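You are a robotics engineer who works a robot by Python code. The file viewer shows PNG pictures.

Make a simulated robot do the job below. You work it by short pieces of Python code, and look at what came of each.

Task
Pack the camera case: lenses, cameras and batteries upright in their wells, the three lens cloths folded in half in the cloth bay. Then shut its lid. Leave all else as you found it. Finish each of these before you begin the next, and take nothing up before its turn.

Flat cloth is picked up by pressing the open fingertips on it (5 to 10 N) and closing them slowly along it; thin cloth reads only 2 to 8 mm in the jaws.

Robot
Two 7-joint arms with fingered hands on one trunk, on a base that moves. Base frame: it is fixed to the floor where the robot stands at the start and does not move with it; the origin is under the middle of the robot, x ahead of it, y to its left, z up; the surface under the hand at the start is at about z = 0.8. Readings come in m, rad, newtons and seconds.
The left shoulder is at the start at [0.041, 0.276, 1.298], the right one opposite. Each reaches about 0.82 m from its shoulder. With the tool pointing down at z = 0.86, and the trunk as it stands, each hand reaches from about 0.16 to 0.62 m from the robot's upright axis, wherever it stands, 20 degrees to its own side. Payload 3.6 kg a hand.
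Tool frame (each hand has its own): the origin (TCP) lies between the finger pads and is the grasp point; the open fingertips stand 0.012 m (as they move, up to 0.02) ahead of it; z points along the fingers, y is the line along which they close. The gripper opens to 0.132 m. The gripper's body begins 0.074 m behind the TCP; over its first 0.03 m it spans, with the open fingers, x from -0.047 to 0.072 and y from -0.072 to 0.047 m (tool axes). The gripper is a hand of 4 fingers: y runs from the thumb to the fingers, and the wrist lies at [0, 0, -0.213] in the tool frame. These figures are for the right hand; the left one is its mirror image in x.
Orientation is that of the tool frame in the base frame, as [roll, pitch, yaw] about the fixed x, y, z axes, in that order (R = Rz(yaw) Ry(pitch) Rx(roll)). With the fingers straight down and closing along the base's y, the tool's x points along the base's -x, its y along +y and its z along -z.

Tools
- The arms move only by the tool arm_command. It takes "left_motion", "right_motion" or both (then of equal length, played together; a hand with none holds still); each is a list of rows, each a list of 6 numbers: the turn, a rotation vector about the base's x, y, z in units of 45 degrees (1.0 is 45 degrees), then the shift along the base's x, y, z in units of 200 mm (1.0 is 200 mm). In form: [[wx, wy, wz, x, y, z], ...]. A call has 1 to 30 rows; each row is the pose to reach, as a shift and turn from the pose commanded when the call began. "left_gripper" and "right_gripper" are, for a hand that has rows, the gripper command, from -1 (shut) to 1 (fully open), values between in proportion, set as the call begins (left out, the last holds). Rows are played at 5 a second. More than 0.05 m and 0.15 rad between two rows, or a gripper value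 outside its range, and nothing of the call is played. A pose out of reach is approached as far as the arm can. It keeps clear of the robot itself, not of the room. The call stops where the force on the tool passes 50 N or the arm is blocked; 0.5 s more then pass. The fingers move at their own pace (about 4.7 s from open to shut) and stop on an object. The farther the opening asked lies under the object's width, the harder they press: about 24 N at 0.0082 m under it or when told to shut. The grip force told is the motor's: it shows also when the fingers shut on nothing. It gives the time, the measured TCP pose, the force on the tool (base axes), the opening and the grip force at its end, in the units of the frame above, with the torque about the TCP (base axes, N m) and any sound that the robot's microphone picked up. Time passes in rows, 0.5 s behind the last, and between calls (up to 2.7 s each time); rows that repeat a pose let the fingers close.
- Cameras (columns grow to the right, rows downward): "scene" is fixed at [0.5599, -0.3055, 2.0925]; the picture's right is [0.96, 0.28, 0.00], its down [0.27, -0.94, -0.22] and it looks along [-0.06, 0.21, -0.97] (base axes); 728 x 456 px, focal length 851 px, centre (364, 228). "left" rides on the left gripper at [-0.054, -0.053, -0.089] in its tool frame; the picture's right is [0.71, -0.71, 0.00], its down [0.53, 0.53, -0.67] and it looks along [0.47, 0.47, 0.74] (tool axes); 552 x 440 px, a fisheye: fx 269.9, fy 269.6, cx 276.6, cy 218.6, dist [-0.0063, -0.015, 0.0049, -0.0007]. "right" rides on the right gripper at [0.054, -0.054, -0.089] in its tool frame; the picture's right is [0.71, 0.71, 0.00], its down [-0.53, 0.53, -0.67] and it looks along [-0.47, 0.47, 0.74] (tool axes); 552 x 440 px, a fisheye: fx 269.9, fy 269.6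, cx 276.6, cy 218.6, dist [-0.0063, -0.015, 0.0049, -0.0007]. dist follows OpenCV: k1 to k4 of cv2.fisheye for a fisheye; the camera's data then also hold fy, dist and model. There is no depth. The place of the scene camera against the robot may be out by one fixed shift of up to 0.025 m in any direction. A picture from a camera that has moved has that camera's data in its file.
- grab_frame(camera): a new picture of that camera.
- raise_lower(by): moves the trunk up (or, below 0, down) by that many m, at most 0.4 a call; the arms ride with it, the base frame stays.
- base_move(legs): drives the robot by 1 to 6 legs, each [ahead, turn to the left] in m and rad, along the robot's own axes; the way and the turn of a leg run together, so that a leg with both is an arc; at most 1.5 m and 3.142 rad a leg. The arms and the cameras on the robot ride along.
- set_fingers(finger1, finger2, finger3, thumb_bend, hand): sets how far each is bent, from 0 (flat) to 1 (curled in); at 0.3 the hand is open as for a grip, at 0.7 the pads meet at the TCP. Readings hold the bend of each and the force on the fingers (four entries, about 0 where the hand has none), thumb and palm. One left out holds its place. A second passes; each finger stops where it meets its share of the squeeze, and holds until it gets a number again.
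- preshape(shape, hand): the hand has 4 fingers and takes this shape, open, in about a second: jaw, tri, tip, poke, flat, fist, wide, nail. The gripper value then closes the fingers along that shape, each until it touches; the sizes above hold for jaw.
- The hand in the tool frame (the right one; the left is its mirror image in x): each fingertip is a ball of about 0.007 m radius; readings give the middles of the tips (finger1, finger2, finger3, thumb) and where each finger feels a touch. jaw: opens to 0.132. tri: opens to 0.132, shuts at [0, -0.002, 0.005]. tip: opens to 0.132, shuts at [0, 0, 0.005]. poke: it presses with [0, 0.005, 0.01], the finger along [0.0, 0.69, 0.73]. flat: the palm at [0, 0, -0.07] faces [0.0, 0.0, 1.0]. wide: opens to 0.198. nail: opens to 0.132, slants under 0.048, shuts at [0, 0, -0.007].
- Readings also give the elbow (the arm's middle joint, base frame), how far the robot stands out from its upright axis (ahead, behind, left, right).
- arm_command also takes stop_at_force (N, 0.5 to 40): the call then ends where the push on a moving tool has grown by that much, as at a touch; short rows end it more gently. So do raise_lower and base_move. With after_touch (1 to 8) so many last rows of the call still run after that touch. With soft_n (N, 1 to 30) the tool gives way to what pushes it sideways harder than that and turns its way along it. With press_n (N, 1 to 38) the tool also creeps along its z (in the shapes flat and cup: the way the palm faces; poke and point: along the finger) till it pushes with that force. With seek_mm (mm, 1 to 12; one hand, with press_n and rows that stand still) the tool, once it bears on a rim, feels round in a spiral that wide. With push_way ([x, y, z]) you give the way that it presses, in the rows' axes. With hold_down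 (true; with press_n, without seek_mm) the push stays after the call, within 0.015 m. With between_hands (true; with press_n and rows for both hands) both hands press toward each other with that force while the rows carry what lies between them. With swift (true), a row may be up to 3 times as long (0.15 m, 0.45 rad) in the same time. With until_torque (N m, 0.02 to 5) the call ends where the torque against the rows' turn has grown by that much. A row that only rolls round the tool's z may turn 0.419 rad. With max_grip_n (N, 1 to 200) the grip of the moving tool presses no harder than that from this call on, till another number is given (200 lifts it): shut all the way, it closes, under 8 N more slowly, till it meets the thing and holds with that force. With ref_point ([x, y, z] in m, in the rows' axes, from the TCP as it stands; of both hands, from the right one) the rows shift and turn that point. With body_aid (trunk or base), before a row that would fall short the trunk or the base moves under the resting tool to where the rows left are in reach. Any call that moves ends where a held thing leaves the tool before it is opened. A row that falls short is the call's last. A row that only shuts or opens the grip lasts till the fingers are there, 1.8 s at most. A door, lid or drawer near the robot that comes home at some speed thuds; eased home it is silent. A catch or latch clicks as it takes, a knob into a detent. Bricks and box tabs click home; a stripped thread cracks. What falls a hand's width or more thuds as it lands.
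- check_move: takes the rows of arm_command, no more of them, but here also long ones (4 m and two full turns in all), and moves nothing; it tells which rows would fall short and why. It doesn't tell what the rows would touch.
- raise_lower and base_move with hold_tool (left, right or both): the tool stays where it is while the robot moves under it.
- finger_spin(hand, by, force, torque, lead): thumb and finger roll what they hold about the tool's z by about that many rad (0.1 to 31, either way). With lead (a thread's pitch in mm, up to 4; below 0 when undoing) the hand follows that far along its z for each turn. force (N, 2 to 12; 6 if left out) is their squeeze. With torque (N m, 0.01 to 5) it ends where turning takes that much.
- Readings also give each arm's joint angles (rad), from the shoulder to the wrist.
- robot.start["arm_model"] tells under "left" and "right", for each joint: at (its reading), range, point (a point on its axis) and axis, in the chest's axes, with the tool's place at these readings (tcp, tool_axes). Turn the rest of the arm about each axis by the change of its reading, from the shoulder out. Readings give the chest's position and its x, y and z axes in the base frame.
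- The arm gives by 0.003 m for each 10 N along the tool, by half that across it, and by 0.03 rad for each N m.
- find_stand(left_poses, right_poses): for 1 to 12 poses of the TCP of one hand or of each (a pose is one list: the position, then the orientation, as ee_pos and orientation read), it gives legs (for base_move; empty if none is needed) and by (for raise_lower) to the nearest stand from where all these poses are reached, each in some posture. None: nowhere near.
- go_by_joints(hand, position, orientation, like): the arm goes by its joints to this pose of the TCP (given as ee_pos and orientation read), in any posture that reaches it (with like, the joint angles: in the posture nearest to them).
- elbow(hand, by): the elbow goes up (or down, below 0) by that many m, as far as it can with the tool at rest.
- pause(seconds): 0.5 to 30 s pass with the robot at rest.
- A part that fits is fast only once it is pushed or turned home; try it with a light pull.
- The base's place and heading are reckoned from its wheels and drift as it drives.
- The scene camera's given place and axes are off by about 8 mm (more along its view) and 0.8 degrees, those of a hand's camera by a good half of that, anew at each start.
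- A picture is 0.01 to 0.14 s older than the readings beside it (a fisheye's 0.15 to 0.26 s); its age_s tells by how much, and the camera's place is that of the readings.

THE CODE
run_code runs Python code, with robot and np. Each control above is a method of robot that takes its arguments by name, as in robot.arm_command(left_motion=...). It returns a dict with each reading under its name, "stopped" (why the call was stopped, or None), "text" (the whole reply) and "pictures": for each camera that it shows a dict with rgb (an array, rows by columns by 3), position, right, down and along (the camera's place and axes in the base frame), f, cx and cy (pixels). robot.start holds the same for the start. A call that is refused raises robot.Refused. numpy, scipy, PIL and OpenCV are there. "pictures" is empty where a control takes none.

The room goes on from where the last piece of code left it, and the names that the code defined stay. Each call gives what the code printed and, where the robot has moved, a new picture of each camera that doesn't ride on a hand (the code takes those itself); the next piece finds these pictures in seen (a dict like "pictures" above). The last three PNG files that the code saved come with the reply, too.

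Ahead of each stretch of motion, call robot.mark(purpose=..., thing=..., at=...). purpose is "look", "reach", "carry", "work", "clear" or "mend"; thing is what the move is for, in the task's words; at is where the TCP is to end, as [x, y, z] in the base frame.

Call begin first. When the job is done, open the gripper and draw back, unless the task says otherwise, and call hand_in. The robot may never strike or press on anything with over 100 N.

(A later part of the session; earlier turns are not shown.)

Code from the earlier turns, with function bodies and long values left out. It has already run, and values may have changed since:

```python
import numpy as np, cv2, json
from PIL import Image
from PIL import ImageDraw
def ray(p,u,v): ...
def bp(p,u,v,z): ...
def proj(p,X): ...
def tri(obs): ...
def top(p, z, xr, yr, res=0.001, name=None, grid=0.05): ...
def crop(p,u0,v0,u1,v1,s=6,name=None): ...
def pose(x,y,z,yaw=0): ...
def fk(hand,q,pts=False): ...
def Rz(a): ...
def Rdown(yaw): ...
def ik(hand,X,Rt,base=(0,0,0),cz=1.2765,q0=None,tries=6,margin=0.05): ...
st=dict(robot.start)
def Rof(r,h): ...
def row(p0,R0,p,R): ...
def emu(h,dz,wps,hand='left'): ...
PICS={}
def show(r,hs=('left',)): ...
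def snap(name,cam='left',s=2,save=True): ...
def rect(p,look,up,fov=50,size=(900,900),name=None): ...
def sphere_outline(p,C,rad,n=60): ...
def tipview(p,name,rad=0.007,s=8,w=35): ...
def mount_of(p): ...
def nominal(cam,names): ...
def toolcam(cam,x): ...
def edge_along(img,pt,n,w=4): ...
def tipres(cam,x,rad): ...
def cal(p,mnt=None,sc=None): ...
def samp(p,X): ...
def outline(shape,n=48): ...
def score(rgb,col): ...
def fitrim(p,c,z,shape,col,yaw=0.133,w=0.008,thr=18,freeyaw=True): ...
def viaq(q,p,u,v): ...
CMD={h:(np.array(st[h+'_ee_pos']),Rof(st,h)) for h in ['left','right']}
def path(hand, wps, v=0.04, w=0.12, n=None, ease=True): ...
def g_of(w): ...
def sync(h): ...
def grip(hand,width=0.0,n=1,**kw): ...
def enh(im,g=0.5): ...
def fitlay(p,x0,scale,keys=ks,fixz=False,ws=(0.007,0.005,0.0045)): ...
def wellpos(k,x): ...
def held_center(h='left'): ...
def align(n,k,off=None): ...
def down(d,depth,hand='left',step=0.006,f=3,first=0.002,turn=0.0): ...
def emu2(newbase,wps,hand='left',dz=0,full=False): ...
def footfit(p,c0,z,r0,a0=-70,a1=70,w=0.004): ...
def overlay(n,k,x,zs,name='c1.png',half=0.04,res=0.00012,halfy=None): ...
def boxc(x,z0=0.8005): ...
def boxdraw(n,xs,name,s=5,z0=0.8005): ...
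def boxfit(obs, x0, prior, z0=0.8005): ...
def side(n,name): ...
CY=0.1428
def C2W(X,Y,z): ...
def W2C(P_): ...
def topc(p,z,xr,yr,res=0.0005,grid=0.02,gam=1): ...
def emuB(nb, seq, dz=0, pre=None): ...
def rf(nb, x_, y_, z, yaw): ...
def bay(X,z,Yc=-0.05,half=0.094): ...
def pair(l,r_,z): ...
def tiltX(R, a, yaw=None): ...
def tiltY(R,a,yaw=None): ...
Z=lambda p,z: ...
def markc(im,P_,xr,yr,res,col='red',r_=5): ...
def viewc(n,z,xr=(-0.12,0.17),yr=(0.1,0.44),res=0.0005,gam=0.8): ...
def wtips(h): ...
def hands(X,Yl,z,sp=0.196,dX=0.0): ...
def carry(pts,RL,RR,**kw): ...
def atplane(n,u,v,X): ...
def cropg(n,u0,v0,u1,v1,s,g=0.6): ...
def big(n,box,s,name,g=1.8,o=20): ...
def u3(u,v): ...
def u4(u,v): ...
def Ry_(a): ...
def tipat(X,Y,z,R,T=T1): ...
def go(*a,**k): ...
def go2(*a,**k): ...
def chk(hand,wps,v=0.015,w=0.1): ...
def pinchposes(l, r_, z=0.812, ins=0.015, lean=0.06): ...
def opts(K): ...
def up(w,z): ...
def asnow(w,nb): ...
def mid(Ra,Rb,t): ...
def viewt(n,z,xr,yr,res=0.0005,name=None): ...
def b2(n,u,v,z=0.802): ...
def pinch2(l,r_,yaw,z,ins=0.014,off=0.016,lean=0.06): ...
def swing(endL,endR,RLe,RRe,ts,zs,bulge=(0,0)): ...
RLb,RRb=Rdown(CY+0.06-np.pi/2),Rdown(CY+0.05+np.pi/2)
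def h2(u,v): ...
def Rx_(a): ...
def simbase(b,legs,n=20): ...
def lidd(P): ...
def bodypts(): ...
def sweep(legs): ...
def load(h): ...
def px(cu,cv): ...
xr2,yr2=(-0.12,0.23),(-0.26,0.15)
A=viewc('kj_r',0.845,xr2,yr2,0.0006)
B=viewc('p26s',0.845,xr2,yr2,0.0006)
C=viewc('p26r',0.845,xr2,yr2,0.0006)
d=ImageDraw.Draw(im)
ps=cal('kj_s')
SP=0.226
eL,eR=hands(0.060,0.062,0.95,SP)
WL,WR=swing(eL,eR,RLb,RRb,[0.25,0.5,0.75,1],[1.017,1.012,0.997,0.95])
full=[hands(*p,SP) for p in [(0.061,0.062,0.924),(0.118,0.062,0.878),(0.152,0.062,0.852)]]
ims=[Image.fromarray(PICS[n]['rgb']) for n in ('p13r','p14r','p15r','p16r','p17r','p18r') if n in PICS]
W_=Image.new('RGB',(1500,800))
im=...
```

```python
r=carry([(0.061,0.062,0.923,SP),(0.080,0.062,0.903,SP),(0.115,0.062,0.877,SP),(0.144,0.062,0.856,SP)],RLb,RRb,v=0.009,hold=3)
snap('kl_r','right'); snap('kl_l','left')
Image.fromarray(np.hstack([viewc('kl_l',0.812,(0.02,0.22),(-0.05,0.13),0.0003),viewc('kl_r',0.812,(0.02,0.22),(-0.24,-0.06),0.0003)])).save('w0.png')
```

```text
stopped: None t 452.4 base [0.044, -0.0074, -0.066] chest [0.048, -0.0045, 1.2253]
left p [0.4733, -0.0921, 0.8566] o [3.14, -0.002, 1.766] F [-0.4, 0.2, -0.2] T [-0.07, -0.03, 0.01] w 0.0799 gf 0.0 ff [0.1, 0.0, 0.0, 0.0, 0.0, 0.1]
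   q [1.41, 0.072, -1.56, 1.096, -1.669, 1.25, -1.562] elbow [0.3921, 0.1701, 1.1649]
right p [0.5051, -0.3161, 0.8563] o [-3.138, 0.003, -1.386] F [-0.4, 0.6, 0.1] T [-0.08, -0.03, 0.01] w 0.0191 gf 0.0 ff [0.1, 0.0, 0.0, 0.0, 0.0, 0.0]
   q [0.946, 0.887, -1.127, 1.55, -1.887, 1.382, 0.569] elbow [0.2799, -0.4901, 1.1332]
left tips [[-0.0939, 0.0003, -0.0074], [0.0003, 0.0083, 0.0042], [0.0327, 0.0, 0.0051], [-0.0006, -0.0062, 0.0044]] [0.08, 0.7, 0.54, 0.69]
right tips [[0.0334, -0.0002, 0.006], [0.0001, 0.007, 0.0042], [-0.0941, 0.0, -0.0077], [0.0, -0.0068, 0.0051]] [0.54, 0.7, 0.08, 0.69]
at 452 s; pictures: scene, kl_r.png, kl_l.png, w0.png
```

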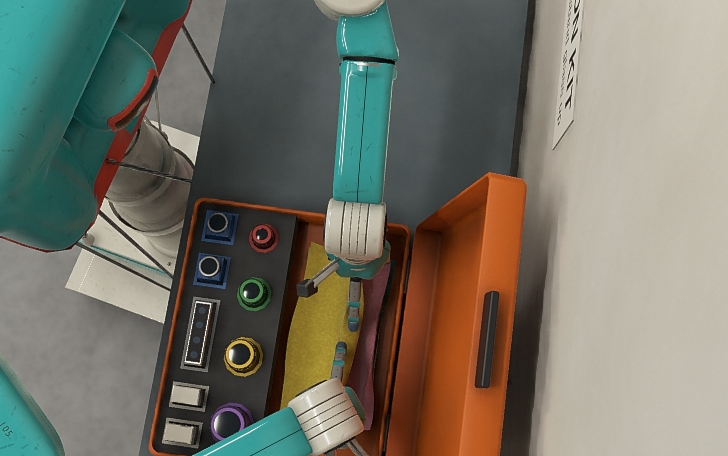

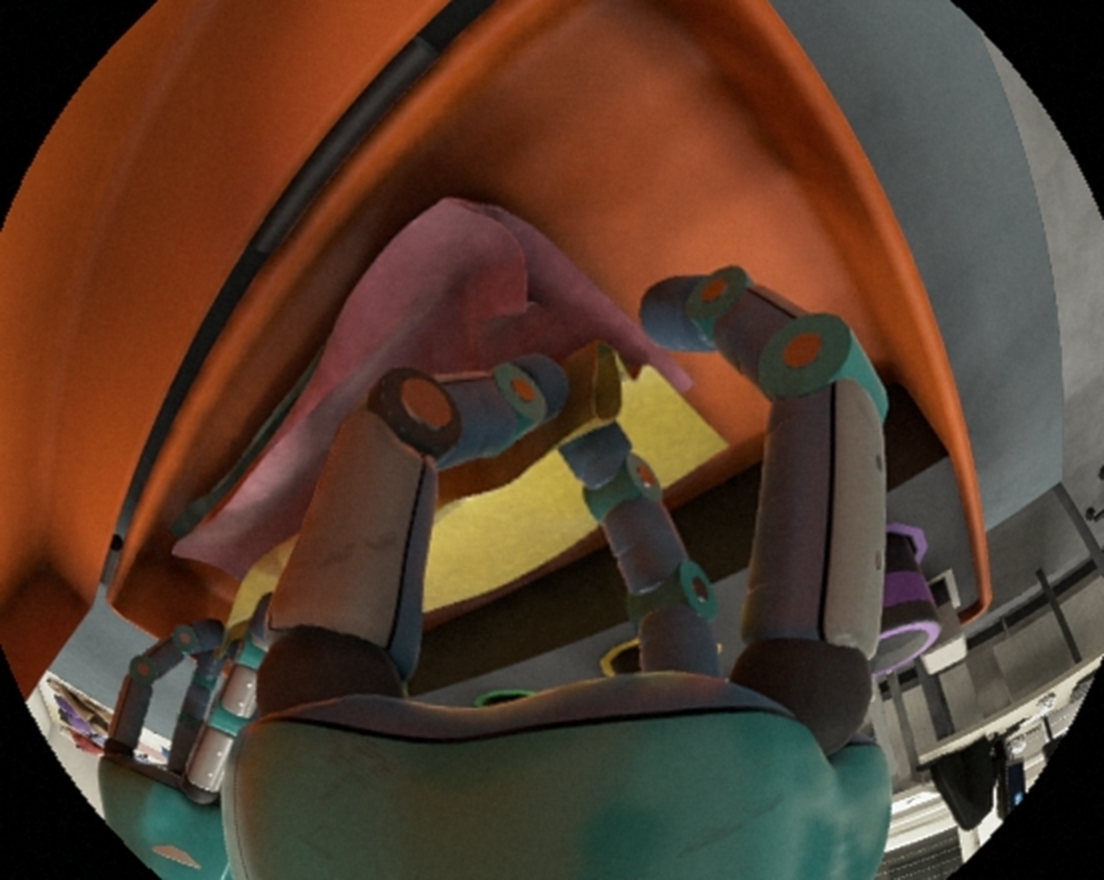

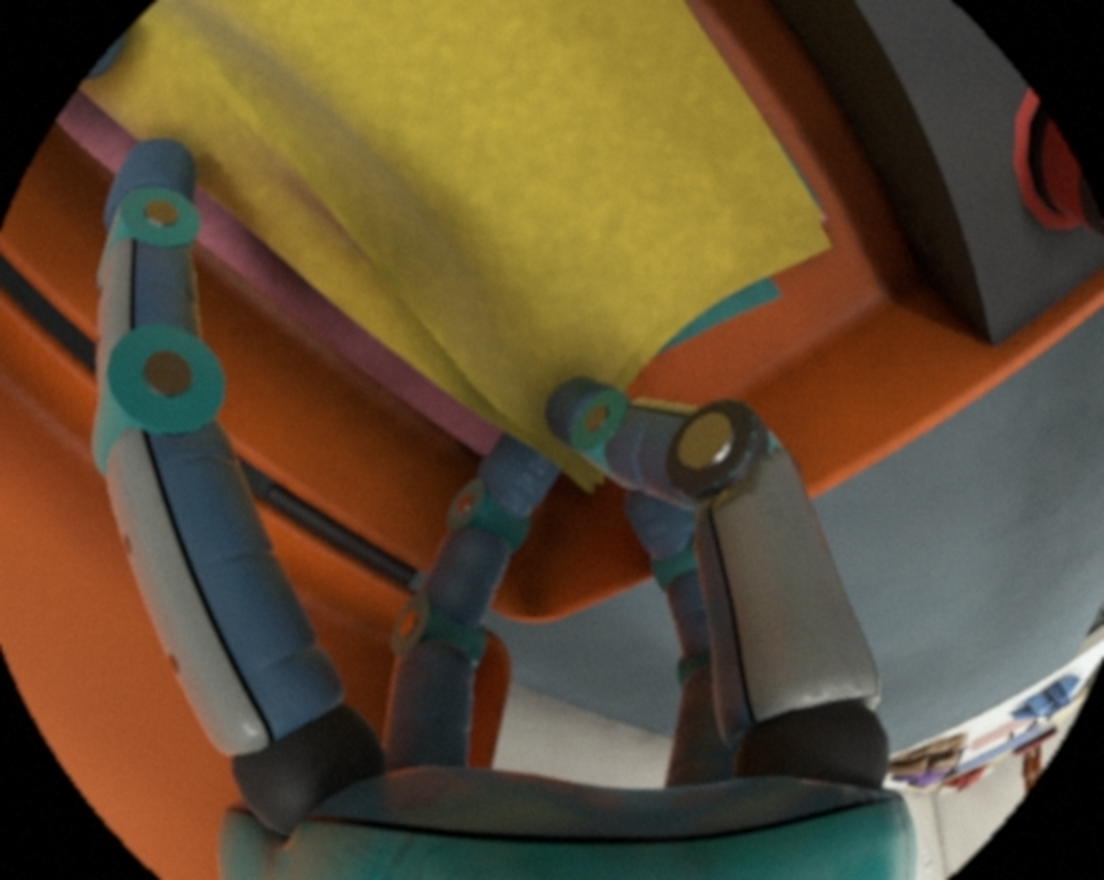

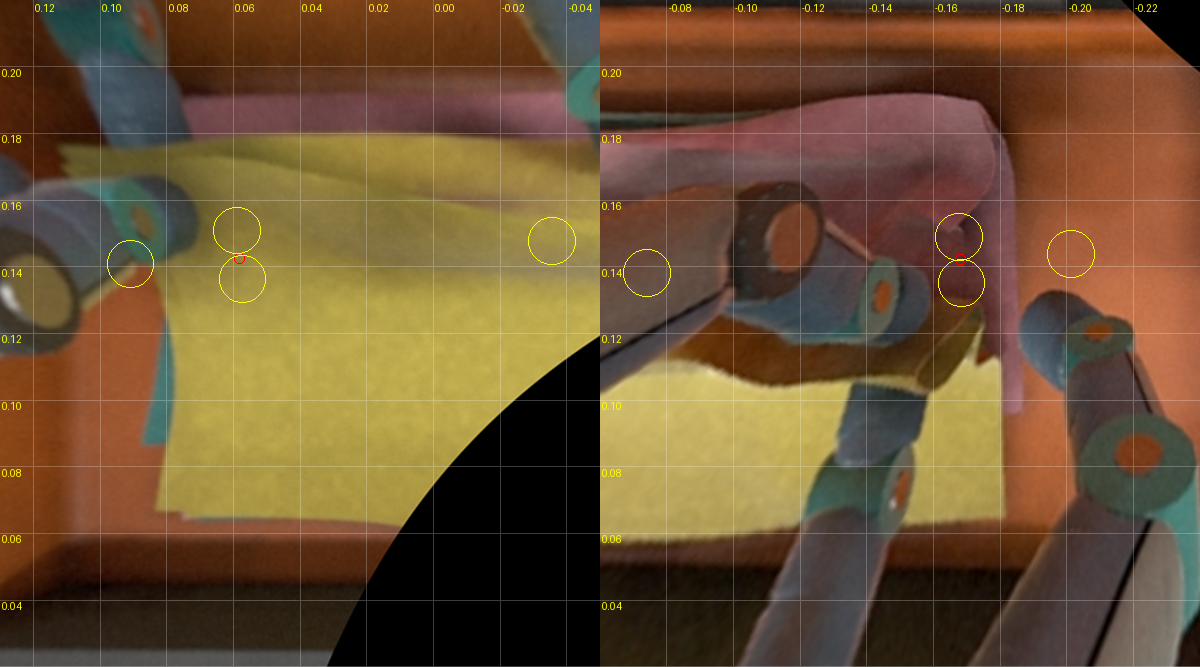

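```python
robot.mark(purpose='clear',thing='yellow lens cloth',at=[float(v) for v in C2W(0.144,0.062,0.90)])
r=robot.set_fingers(hand='left',finger2=0.55); show(r,('left',))
r=robot.set_fingers(hand='right',thumb_bend=0.55); show(r,('left','right'))
snap('km_r','right'); snap('km_l','left')
Image.fromarray(np.hstack([viewc('km_l',0.812,(0.02,0.22),(-0.05,0.13),0.0003),viewc('km_r',0.812,(0.02,0.22),(-0.24,-0.06),0.0003)])).save('w0.png')
```

```text
stopped: None t 453.6 base [0.044, -0.0074, -0.066] chest [0.048, -0.0045, 1.2253]
left p [0.4735, -0.092, 0.8568] o [3.138, -0.002, 1.766] F [-0.4, 0.1, 0.0] T [-0.05, -0.04, 0.01] w 0.0795 gf 0.0 ff [0.0, 0.0, 0.0, 0.1, 0.0, 0.1]
   q [1.41, 0.073, -1.56, 1.096, -1.669, 1.25, -1.562] elbow [0.3921, 0.1701, 1.1649]
stopped: None t 454.8 base [0.044, -0.0074, -0.066] chest [0.048, -0.0045, 1.2253]
left p [0.4734, -0.092, 0.8567] o [3.14, -0.002, 1.766] F [-0.3, 0.3, -0.1] T [-0.06, -0.03, 0.01] w 0.0795 gf 0.0 ff [0.1, 0.0, 0.0, 0.0, 0.0, 0.0]
   q [1.41, 0.072, -1.56, 1.096, -1.669, 1.25, -1.562] elbow [0.3921, 0.1701, 1.1649]
right p [0.505, -0.3162, 0.8564] o [-3.14, 0.003, -1.386] F [-0.3, 0.4, 0.1] T [-0.07, -0.02, 0.01] w 0.031 gf 0.1 ff [0.0, 0.0, 0.0, 0.0, 0.1, 0.0]
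   q [0.946, 0.887, -1.127, 1.55, -1.887, 1.382, 0.569] elbow [0.2799, -0.4901, 1.1332]
at 455 s; pictures: scene, km_r.png, km_l.png, w0.png
```

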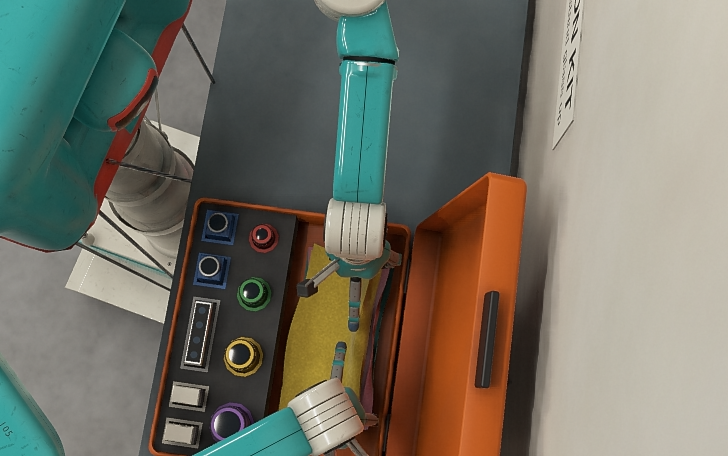

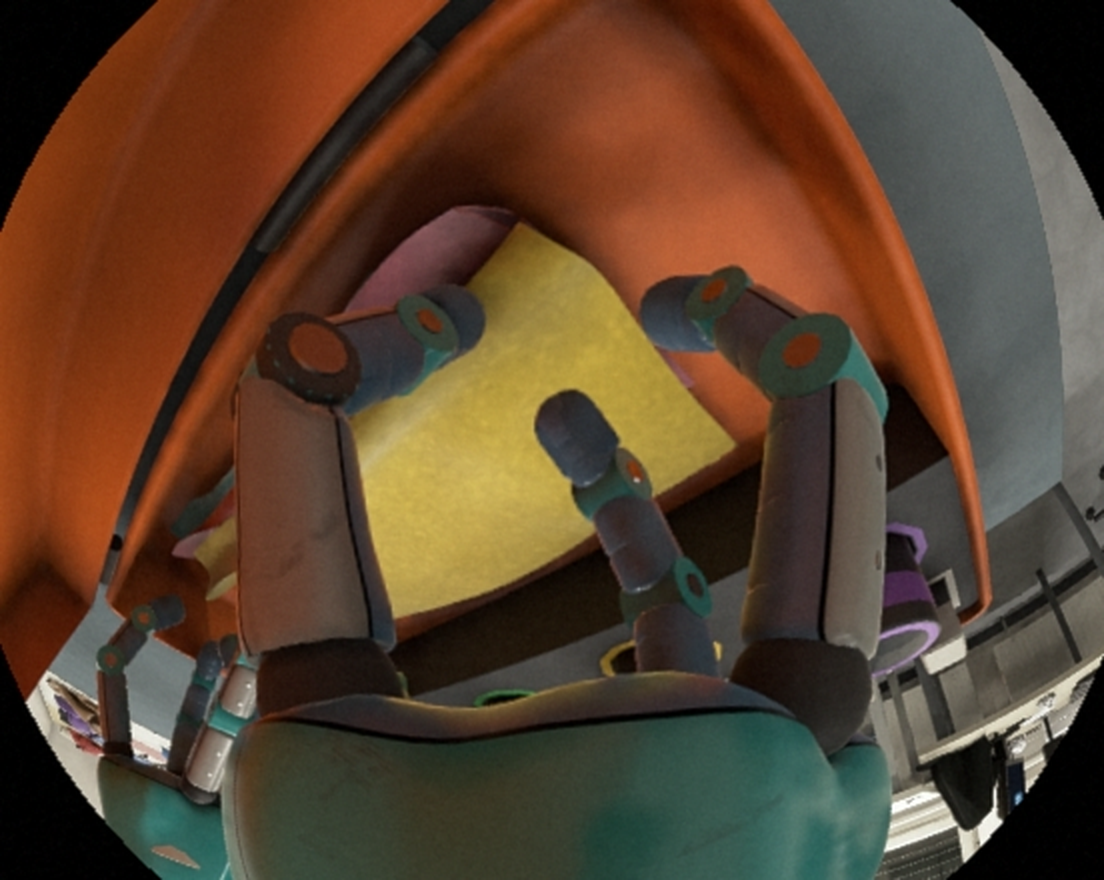

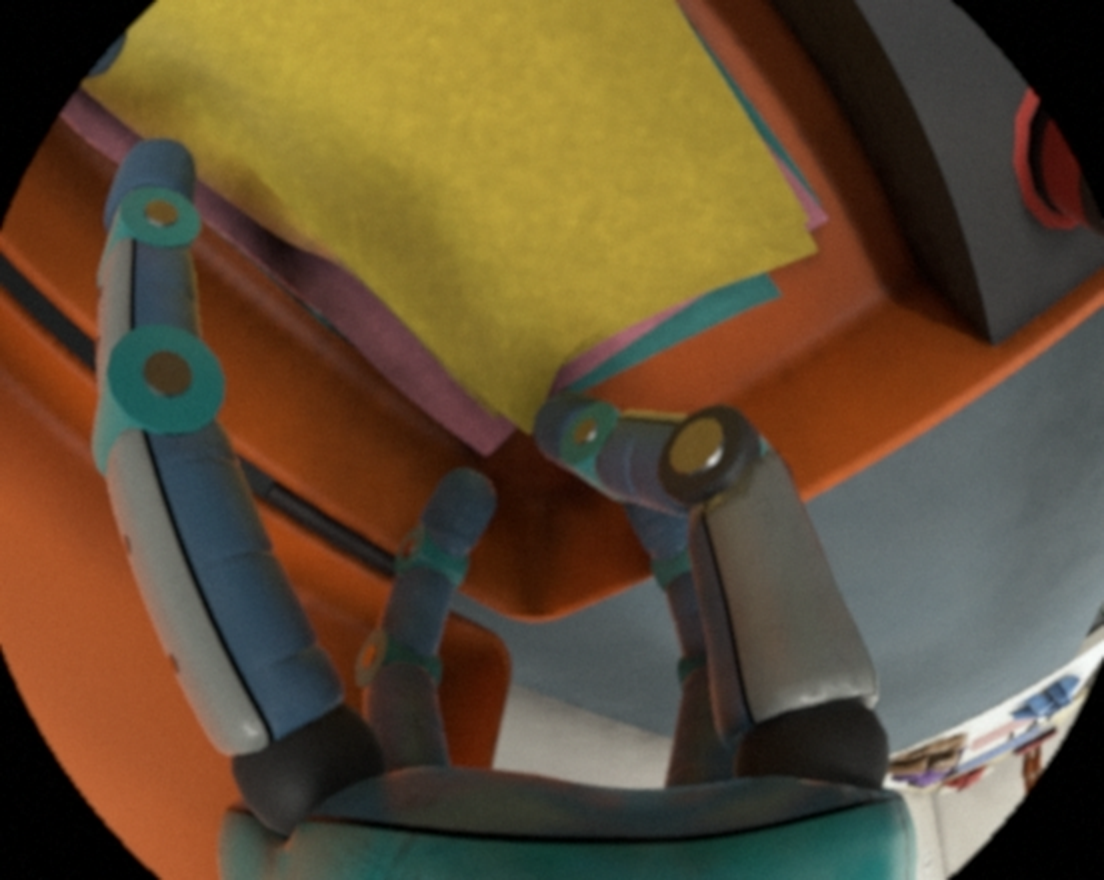

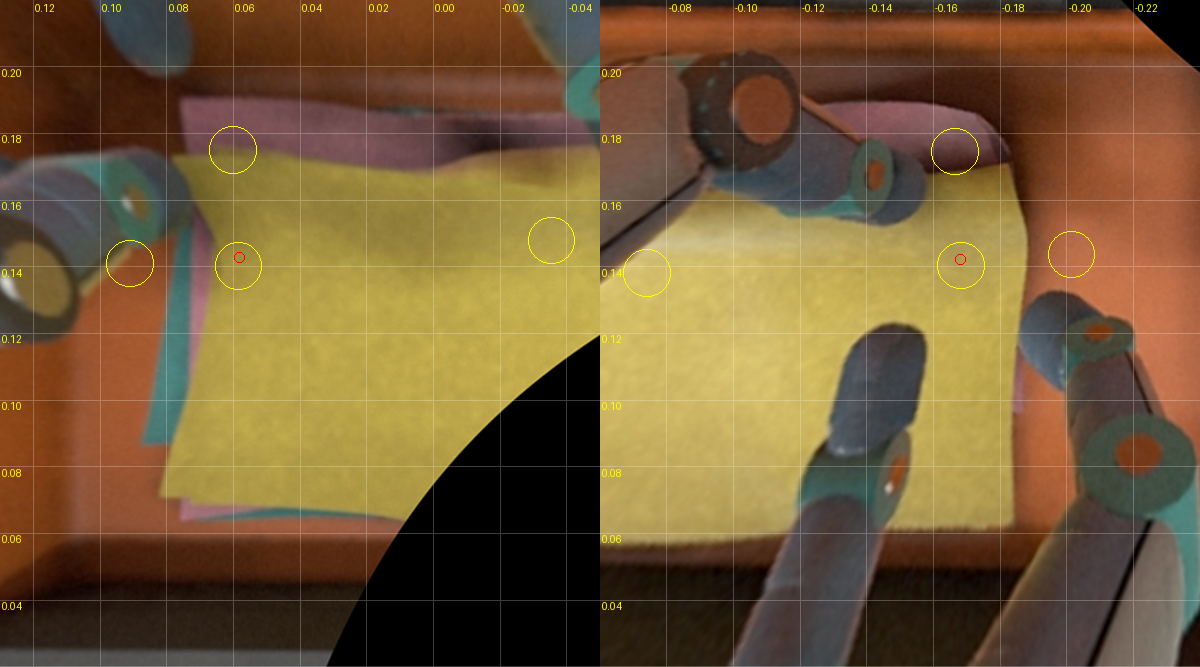

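```python
snap('kn_r','right',save=False); snap('kn_l','left',save=False); snap('kn_s','scene',save=False)
big('kn_r',(50,220,170,340),9,'w0.png',g=2.2,o=10)
big('kn_l',(90,60,330,250),5,'w1.png',g=1.5,o=10)
big('kn_s',(270,220,420,440),5,'w2.png',g=1.5,o=10)
```

```text
at 455 s; pictures: w0.png, w1.png, w2.png
```

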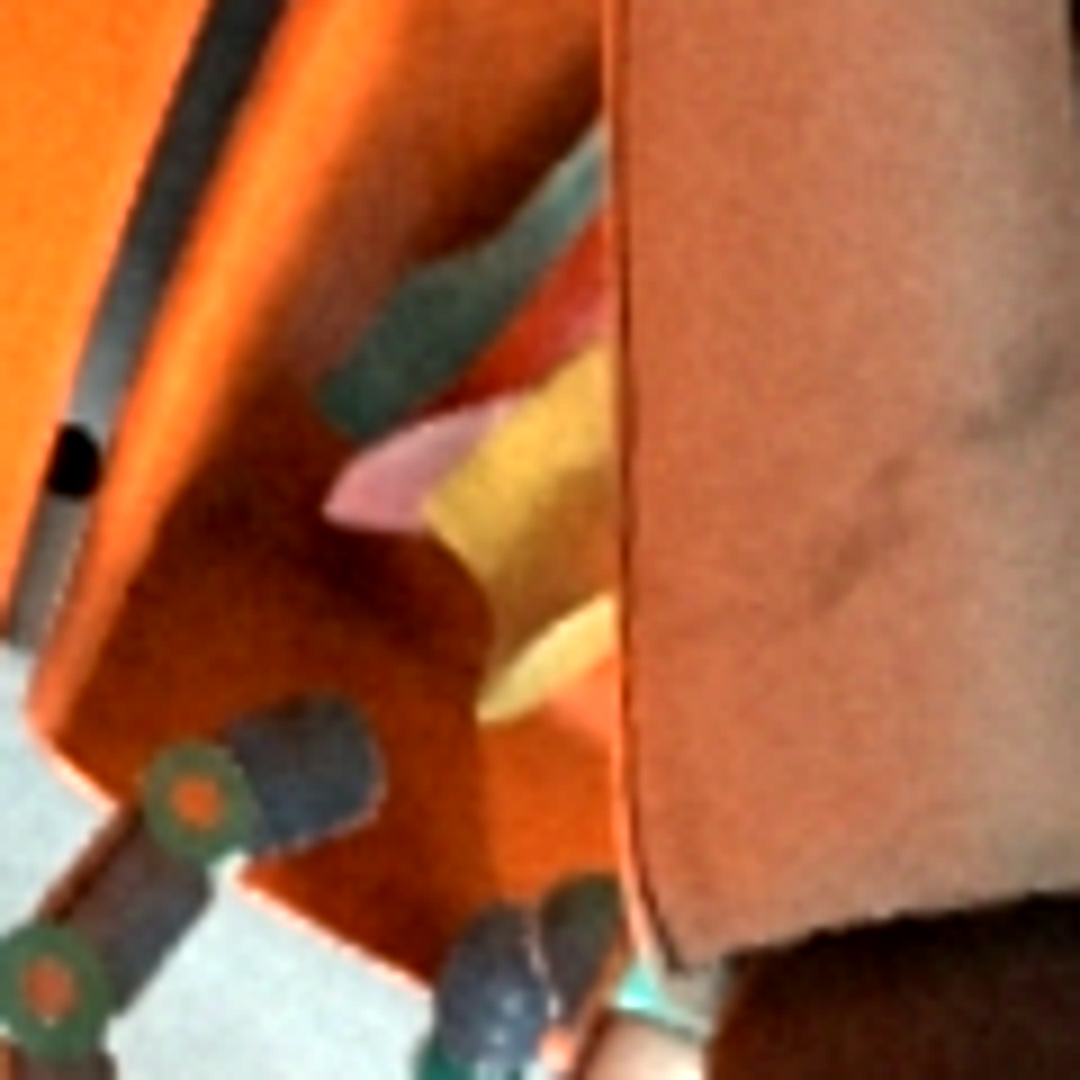

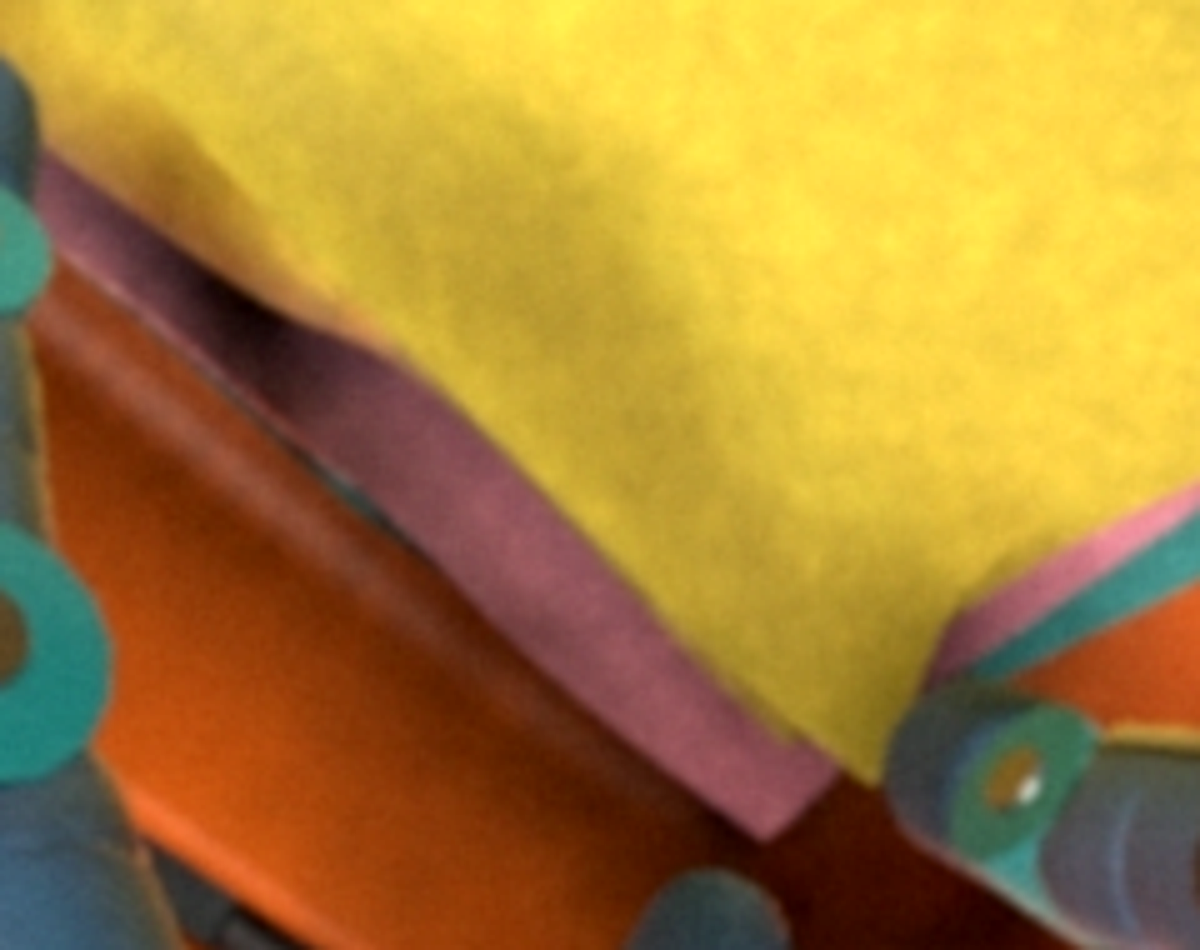

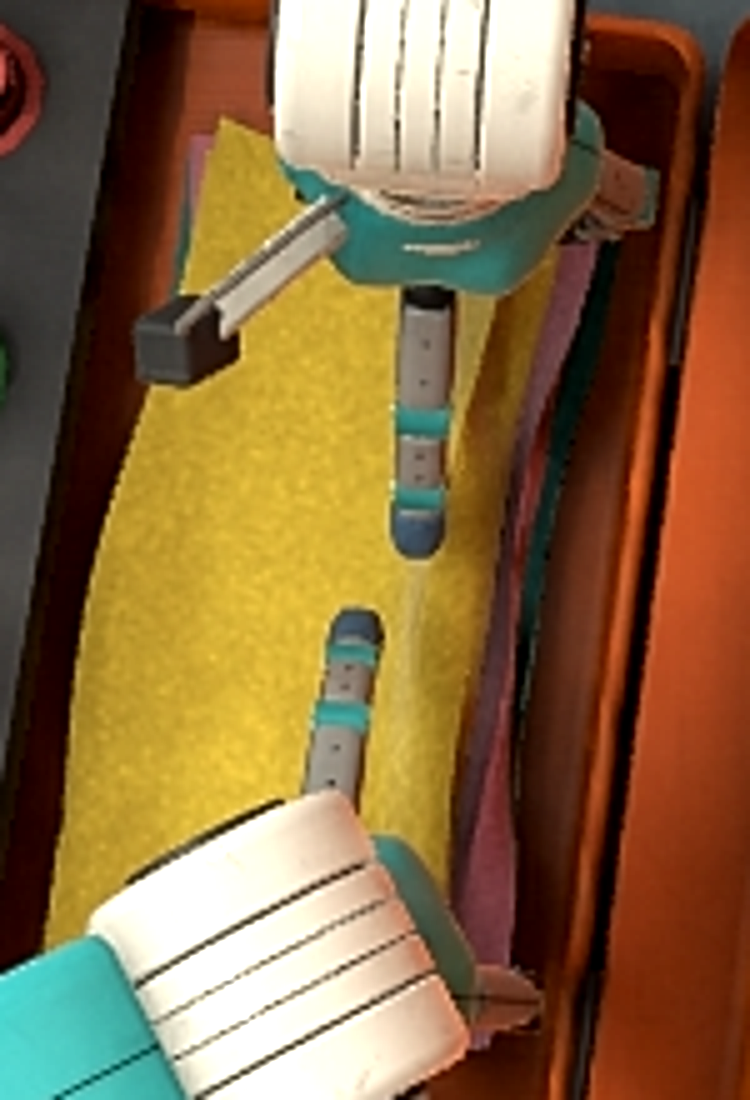

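```python
pl_=cal('kn_l'); pr_=dict(cal('kn_r')); pr_['position']=pr_['position']+Rz(CY)@np.array([-0.002,0.013,0])
X,e=tri([(pl_,265,217),(pr_,103.3,299.8)]); print(W2C(X).round(4),e)
for nm,(u,v) in dict(peak=(103.3,299.8),low=(97.2,276.7),valley=(104.5,288),pink=(86,276.7),teal=(85.3,265)).items():
    d=ray(pr_,u,v); o=pr_['position']; t=(0.070-W2C(o)[1])/((Rz(-CY)@d)[1]); print(nm,W2C(o+t*d).round(3))
print([W2C(t).round(3) for t in wtips('left')], st['left_bend'])
print(W2C(CMD['left'][0]))
```

```text
[0.1593 0.0657 0.8345] [0.000757717725250614, 0.0007577177252505203]
peak [0.159 0.07  0.833]
low [0.175 0.07  0.813]
valley [0.163 0.07  0.82 ]
pink [0.187 0.07  0.82 ]
teal [0.193 0.07  0.809]
[array([ 0.148, -0.035,  0.864]), array([0.175, 0.06 , 0.852]), array([0.141, 0.091, 0.852]), array([0.14 , 0.058, 0.853])] [0.08, 0.55, 0.54, 0.73]
[0.144 0.062 0.856]
at 455 s; pictures: none, as the robot has not moved
```

```python
H0=C2W(0.31,-0.056,1.17)
L=[]
for n,p in PICS.items():
    try:
        q=cal(n)
    except Exception as e: continue
    if q['cam']=='scene': continue
    D=H0-q['position']; t=np.arccos(D@q['along']/np.linalg.norm(D)); uv=proj(q,H0)
    if t<1.15 and 5<uv[0]<547 and 5<uv[1]<435: L.append((n,q['cam'],round(float(np.linalg.norm(D)),2),uv.round(),W2C(q['position']).round(2)))
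for l in L: print(l)
```

```text
('R1', 'right', 0.62, array([379., 420.]), array([-0.26, -0.3 ,  1.2 ]))
('R0', 'right', 0.34, array([227., 417.]), array([ 0.01, -0.21,  1.2 ]))
at 455 s; pictures: none, as the robot has not moved
```

```python
A=Image.fromarray(PICS['R1']['rgb']).resize((690,550)); B=Image.fromarray(PICS['R0']['rgb']).resize((690,550))
W_=Image.new('RGB',(1380,550)); W_.paste(A,(0,0)); W_.paste(B,(690,0)); W_.save('w0.png')
big('ka_s',(400,160,540,456),4,'w1.png',g=1.6,o=0)
big('ka_s',(460,280,520,400),9,'w2.png',g=2.5,o=0)
print([n for n in PICS if PICS[n]['cam']=='scene'][:6])
```

```text
['S1', 'S2', 'S0', 'S3', 'S43', 'S46']
at 455 s; pictures: w0.png, w1.png, w2.png
```

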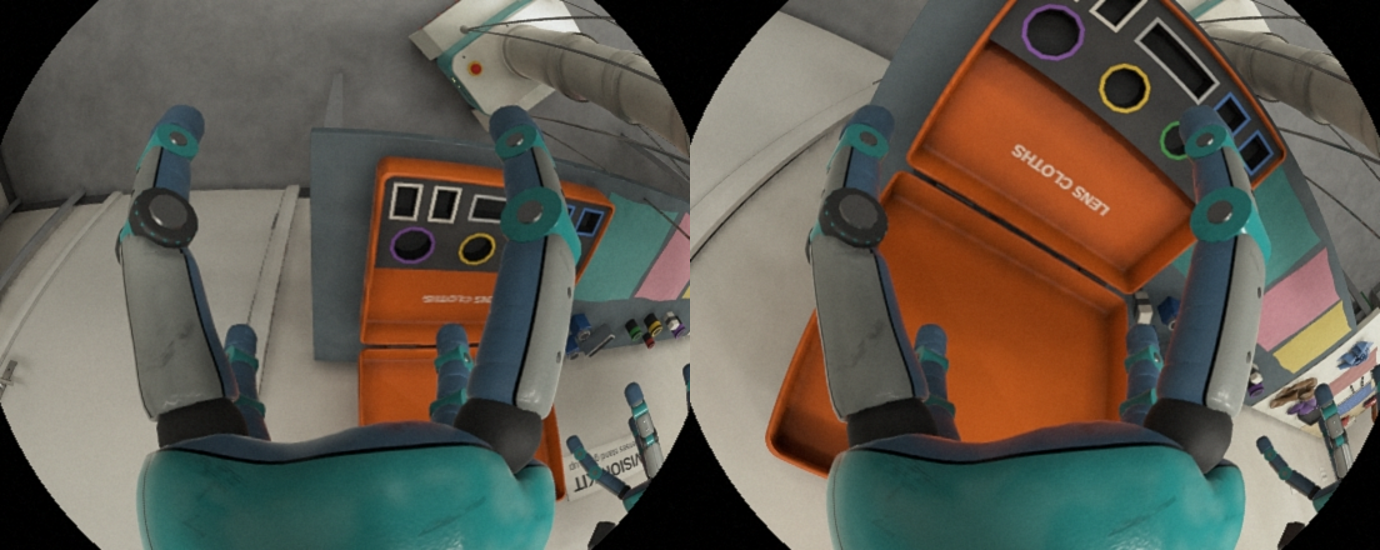

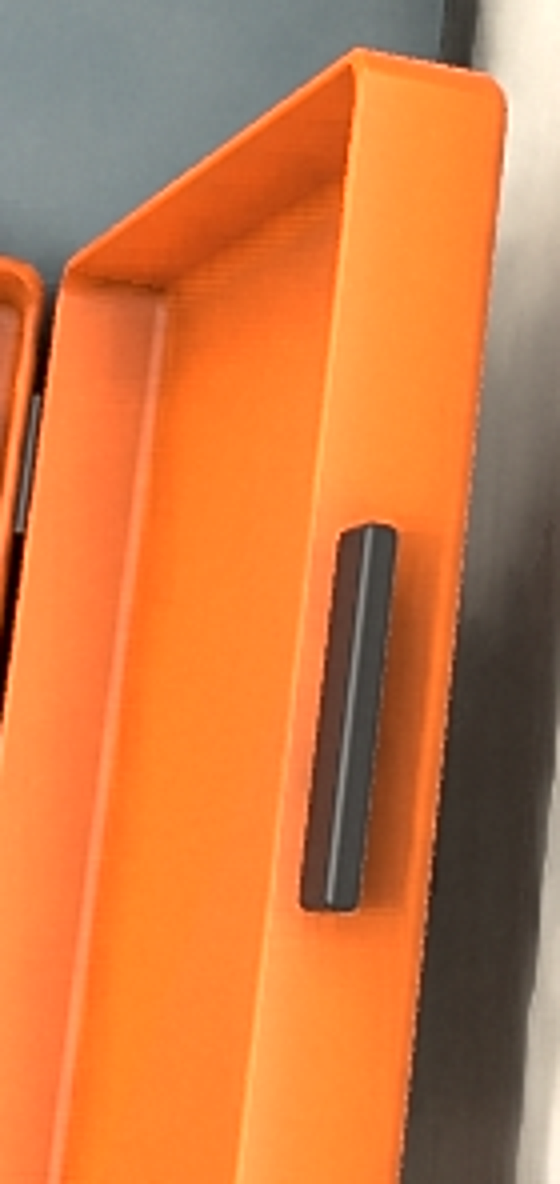

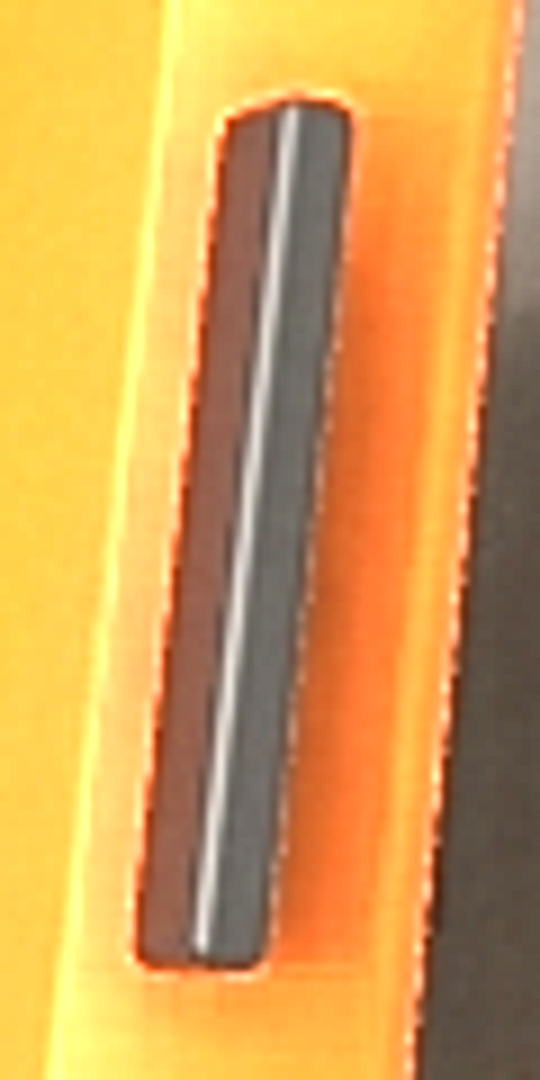

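```python
ps=cal('ka_s'); o=W2C(ps['position']); print('cam',o)
def rc(p,u,v): return Rz(-CY)@ray(p,u,v)
def atY(p,u,v,Y): d=rc(p,u,v); o=W2C(p['position']); return o+d*(Y-o[1])/d[1]
def atZ(p,u,v,z): d=rc(p,u,v); o=W2C(p['position']); return o+d*(z-o[2])/d[2]
c4=lambda u,v:(400+u/4-.5,160+v/4-.5); c9=lambda u,v:(460+u/9-.5,280+v/9-.5)
for nm,uv in dict(toprim=c4(357,47),topout=c4(503,76),botrim=c4(63,264),casecorner=c4(40,265)).items():
    print(nm,[atY(ps,*uv,Y).round(4).tolist() for Y in (0.128,0.131)], atZ(ps,*uv,0.853).round(4))
for nm,uv in dict(rim=c4(235,1184),rim2=c4(322,500),out=c4(400,1184),out2=c4(470,500),hb0=c9(222,120),hb1=c9(135,965),ht0=c9(290,100),ht1=c9(200,965),hk0=c9(355,105),hk1=c9(268,968)).items():
    print(nm,[atZ(ps,*uv,z).round(4).tolist() for z in (1.15,1.165,1.19)])
p0=cal('R0')
for uv in [((766-690)/1.25,437/1.25),((775-690)/1.25,452/1.25),((897-690)/1.25,172/1.25)]:
    print('R0',[atY(p0,*uv,Y).round(3).tolist() for Y in (-0.25,-0.255)], rc(p0,*uv).round(3), W2C(p0['position']).round(3))
Image.fromarray(viewc('ka_s',0.853,(-0.13,0.25),(-0.2,0.16),0.0004)).save('w0.png')
```

```text
cam [ 0.19305299 -0.16380277  2.0489003 ]
toprim [[0.2821, 0.128, 1.1528], [0.283, 0.131, 1.1435]] [0.3119 0.2256 0.853 ]
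topout [[0.3238, 0.128, 1.1441], [0.3252, 0.131, 1.1348]] [0.3659 0.2219 0.853 ]
botrim [[0.2154, 0.128, 0.8598], [0.2156, 0.131, 0.8476]] [0.2155 0.1297 0.853 ]
casecorner [[0.2074, 0.128, 0.8537], [0.2075, 0.131, 0.8414]] [0.2074 0.1282 0.853 ]
rim [[0.2837, -0.1766, 1.15], [0.2822, -0.1764, 1.165], [0.2797, -0.176, 1.19]]
rim2 [[0.2865, 0.002, 1.15], [0.285, -0.0008, 1.165], [0.2824, -0.0054, 1.19]]
out [[0.3253, -0.1707, 1.15], [0.3231, -0.1706, 1.165], [0.3194, -0.1704, 1.19]]
out2 [[0.3256, 0.0074, 1.15], [0.3234, 0.0046, 1.165], [0.3197, -0.0002, 1.19]]
hb0 [[0.2919, -0.0063, 1.15], [0.2903, -0.0089, 1.165], [0.2875, -0.0133, 1.19]]
hb1 [[0.2925, -0.1056, 1.15], [0.2909, -0.1066, 1.165], [0.2881, -0.1082, 1.19]]
ht0 [[0.2996, -0.0028, 1.15], [0.2978, -0.0055, 1.165], [0.2949, -0.01, 1.19]]
ht1 [[0.3, -0.1046, 1.15], [0.2982, -0.1056, 1.165], [0.2952, -0.1072, 1.19]]
hk0 [[0.3073, -0.0024, 1.15], [0.3054, -0.0051, 1.165], [0.3022, -0.0095, 1.19]]
hk1 [[0.3077, -0.1038, 1.15], [0.3058, -0.1048, 1.165], [0.3026, -0.1065, 1.19]]
R0 [[0.302, -0.25, 1.154], [0.337, -0.255, 1.148]] [ 0.977 -0.138 -0.163] [ 0.011 -0.209  1.203]
R0 [[0.405, -0.25, 1.148], [0.453, -0.255, 1.142]] [ 0.985 -0.103 -0.136] [ 0.011 -0.209  1.203]
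R0 [[0.232, -0.25, 0.842], [0.259, -0.255, 0.798]] [ 0.521 -0.097 -0.848] [ 0.011 -0.209  1.203]
at 455 s; pictures: w0.png
```

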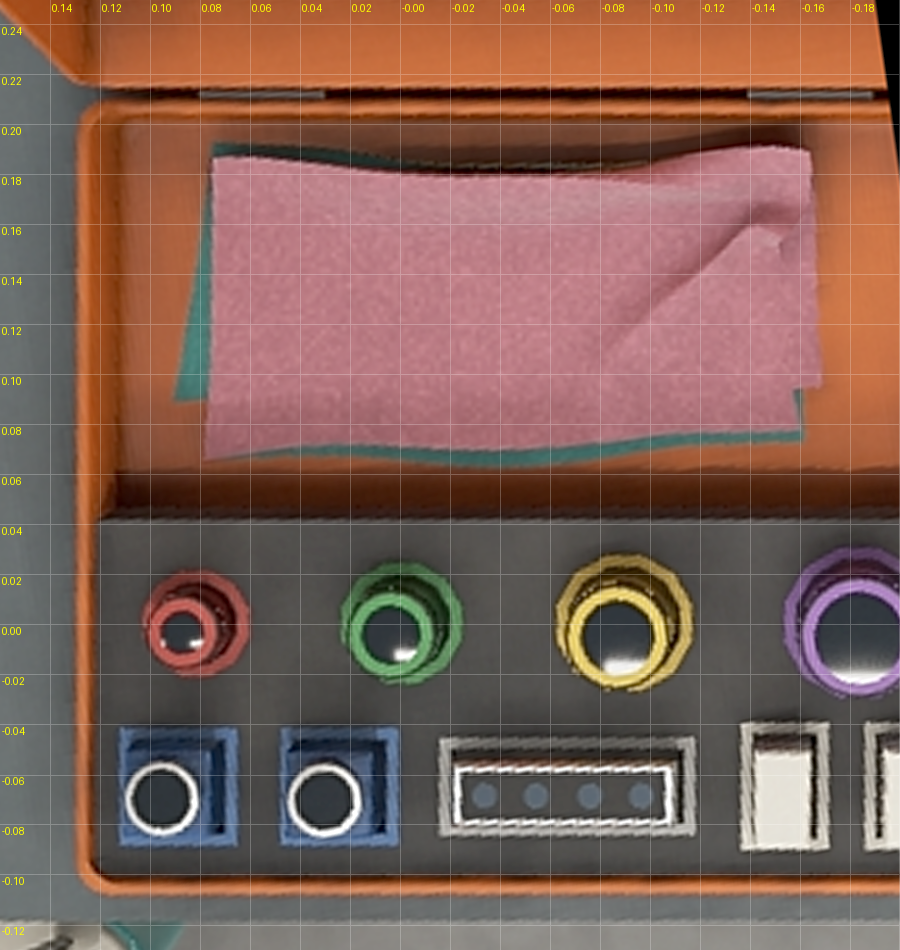

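```python
HX,HZ=0.212,0.853
def lidpt(th,s,t,Y=-0.057): 
    th=np.radians(th); return C2W(HX-s*np.cos(th)+t*np.sin(th),Y,HZ+s*np.sin(th)+t*np.cos(th))
def Rlid(beta,phi=0.0,th=None):
    R=tiltY(Rdown(CY-np.pi/2),-np.radians(beta))
    return R@Ry_(np.radians(phi))
print((Rz(-CY)@Rlid(30)).round(2))
def lidpose(th,beta,s=0.334,t=0.0105,Y=-0.057,phi=0.0):
    R=Rlid(beta,phi); return (lidpt(th,s,t,Y)-0.005*R[:,2],R)
def bet(th,b0=8,b1=68): return np.interp(th,[0,30,60,85,103],[b1,min(b1,56),32,14,b0])
ths=[103,90,75,60,45,30,15,0]
b=st['robot x, y, heading']
for nb in [tuple(b),(-0.02,-0.0,-0.066),(-0.08,0.0,-0.066),(-0.14,0.0,-0.066)]:
  for dz in (0,0.1):
    q=None; out=[]
    for th in ths:
        p,R=lidpose(th,bet(th))
        e,q_,pts=ik('right',p,R,base=nb,cz=1.2253+dz,q0=q if q is not None else [1.2,1.0,-1.0,1.5,-1.6,1.5,-2.0],tries=1); q=q_
        out.append((th,round(e,3)))
        if th in (103,0): out.append(q.round(2).tolist())
    print(nb,dz,out)
```

```text
[[ 0.    0.87  0.5 ]
 [ 1.   -0.   -0.  ]
 [ 0.    0.5  -0.87]]
(0.044, -0.0074, -0.066) 0 [(103, np.float64(0.0)), [1.71, 0.5, -1.09, 0.81, -1.64, 1.73, -2.69], (90, np.float64(0.0)), (75, np.float64(0.0)), (60, np.float64(0.004)), (45, np.float64(0.092)), (30, np.float64(0.117)), (15, np.float64(0.086)), (0, np.float64(0.089)), [1.58, -0.35, -2.52, 2.46, -2.33, 1.96, 0.3]]
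(0.044, -0.0074, -0.066) 0.1 [(103, np.float64(0.0)), [1.53, 0.51, -1.13, 0.96, -1.7, 1.58, -2.61], (90, np.float64(0.0)), (75, np.float64(0.0)), (60, np.float64(0.015)), (45, np.float64(0.088)), (30, np.float64(0.069)), (15, np.float64(0.061)), (0, np.float64(0.07)), [-0.73, 0.63, -0.49, 1.95, -2.81, -0.16, -2.95]]
(-0.02, -0.0, -0.066) 0 [(103, np.float64(0.023)), [1.8, 0.32, -1.25, 0.33, -1.56, 1.57, -2.95], (90, np.float64(0.0)), (75, np.float64(0.0)), (60, np.float64(0.0)), (45, np.float64(0.048)), (30, np.float64(0.106)), (15, np.float64(0.062)), (0, np.float64(0.055)), [-0.71, 0.62, -0.32, 2.33, -2.81, 0.28, -2.95]]
(-0.02, -0.0, -0.066) 0.1 [(103, np.float64(0.013)), [1.66, 0.27, -1.29, 0.33, -1.57, 1.45, -2.95], (90, np.float64(0.0)), (75, np.float64(0.0)), (60, np.float64(0.0)), (45, np.float64(0.038)), (30, np.float64(0.048)), (15, np.float64(0.051)), (0, np.float64(0.061)), [-0.58, 0.59, -0.46, 1.92, -2.81, -0.03, -2.95]]
(-0.08, 0.0, -0.066) 0 [(103, np.float64(0.063)), [1.78, 0.31, -1.29, 0.3, -1.56, 1.4, -2.95], (90, np.float64(0.004)), (75, np.float64(0.0)), (60, np.float64(0.0)), (45, np.float64(0.002)), (30, np.float64(0.062)), (15, np.float64(0.043)), (0, np.float64(0.049)), [-0.52, 0.56, -0.32, 2.26, -2.81, 0.41, -2.95]]
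(-0.08, 0.0, -0.066) 0.1 [(103, np.float64(0.054)), [1.65, 0.26, -1.33, 0.3, -1.56, 1.29, -2.95], (90, np.float64(0.0)), (75, np.float64(0.0)), (60, np.float64(0.0)), (45, np.float64(0.0)), (30, np.float64(0.033)), (15, np.float64(0.045)), (0, np.float64(0.054)), [-0.43, 0.54, -0.45, 1.87, -2.81, 0.07, -2.95]]
(-0.14, 0.0, -0.066) 0 [(103, np.float64(0.104)), [1.76, 0.3, -1.32, 0.28, -1.56, 1.23, -2.95], (90, np.float64(0.044)), (75, np.float64(0.0)), (60, np.float64(0.0)), (45, np.float64(0.0)), (30, np.float64(0.012)), (15, np.float64(0.032)), (0, np.float64(0.044)), [-0.34, 0.51, -0.32, 2.16, -2.81, 0.49, -2.95]]
(-0.14, 0.0, -0.066) 0.1 [(103, np.float64(0.096)), [1.64, 0.25, -1.36, 0.27, -1.56, 1.13, -2.95], (90, np.float64(0.033)), (75, np.float64(0.0)), (60, np.float64(0.0)), (45, np.float64(0.0)), (30, np.float64(0.03)), (15, np.float64(0.04)), (0, np.float64(0.048)), [-0.28, 0.49, -0.45, 1.77, -2.81, 0.14, -2.95]]
at 455 s; pictures: none, as the robot has not moved
```

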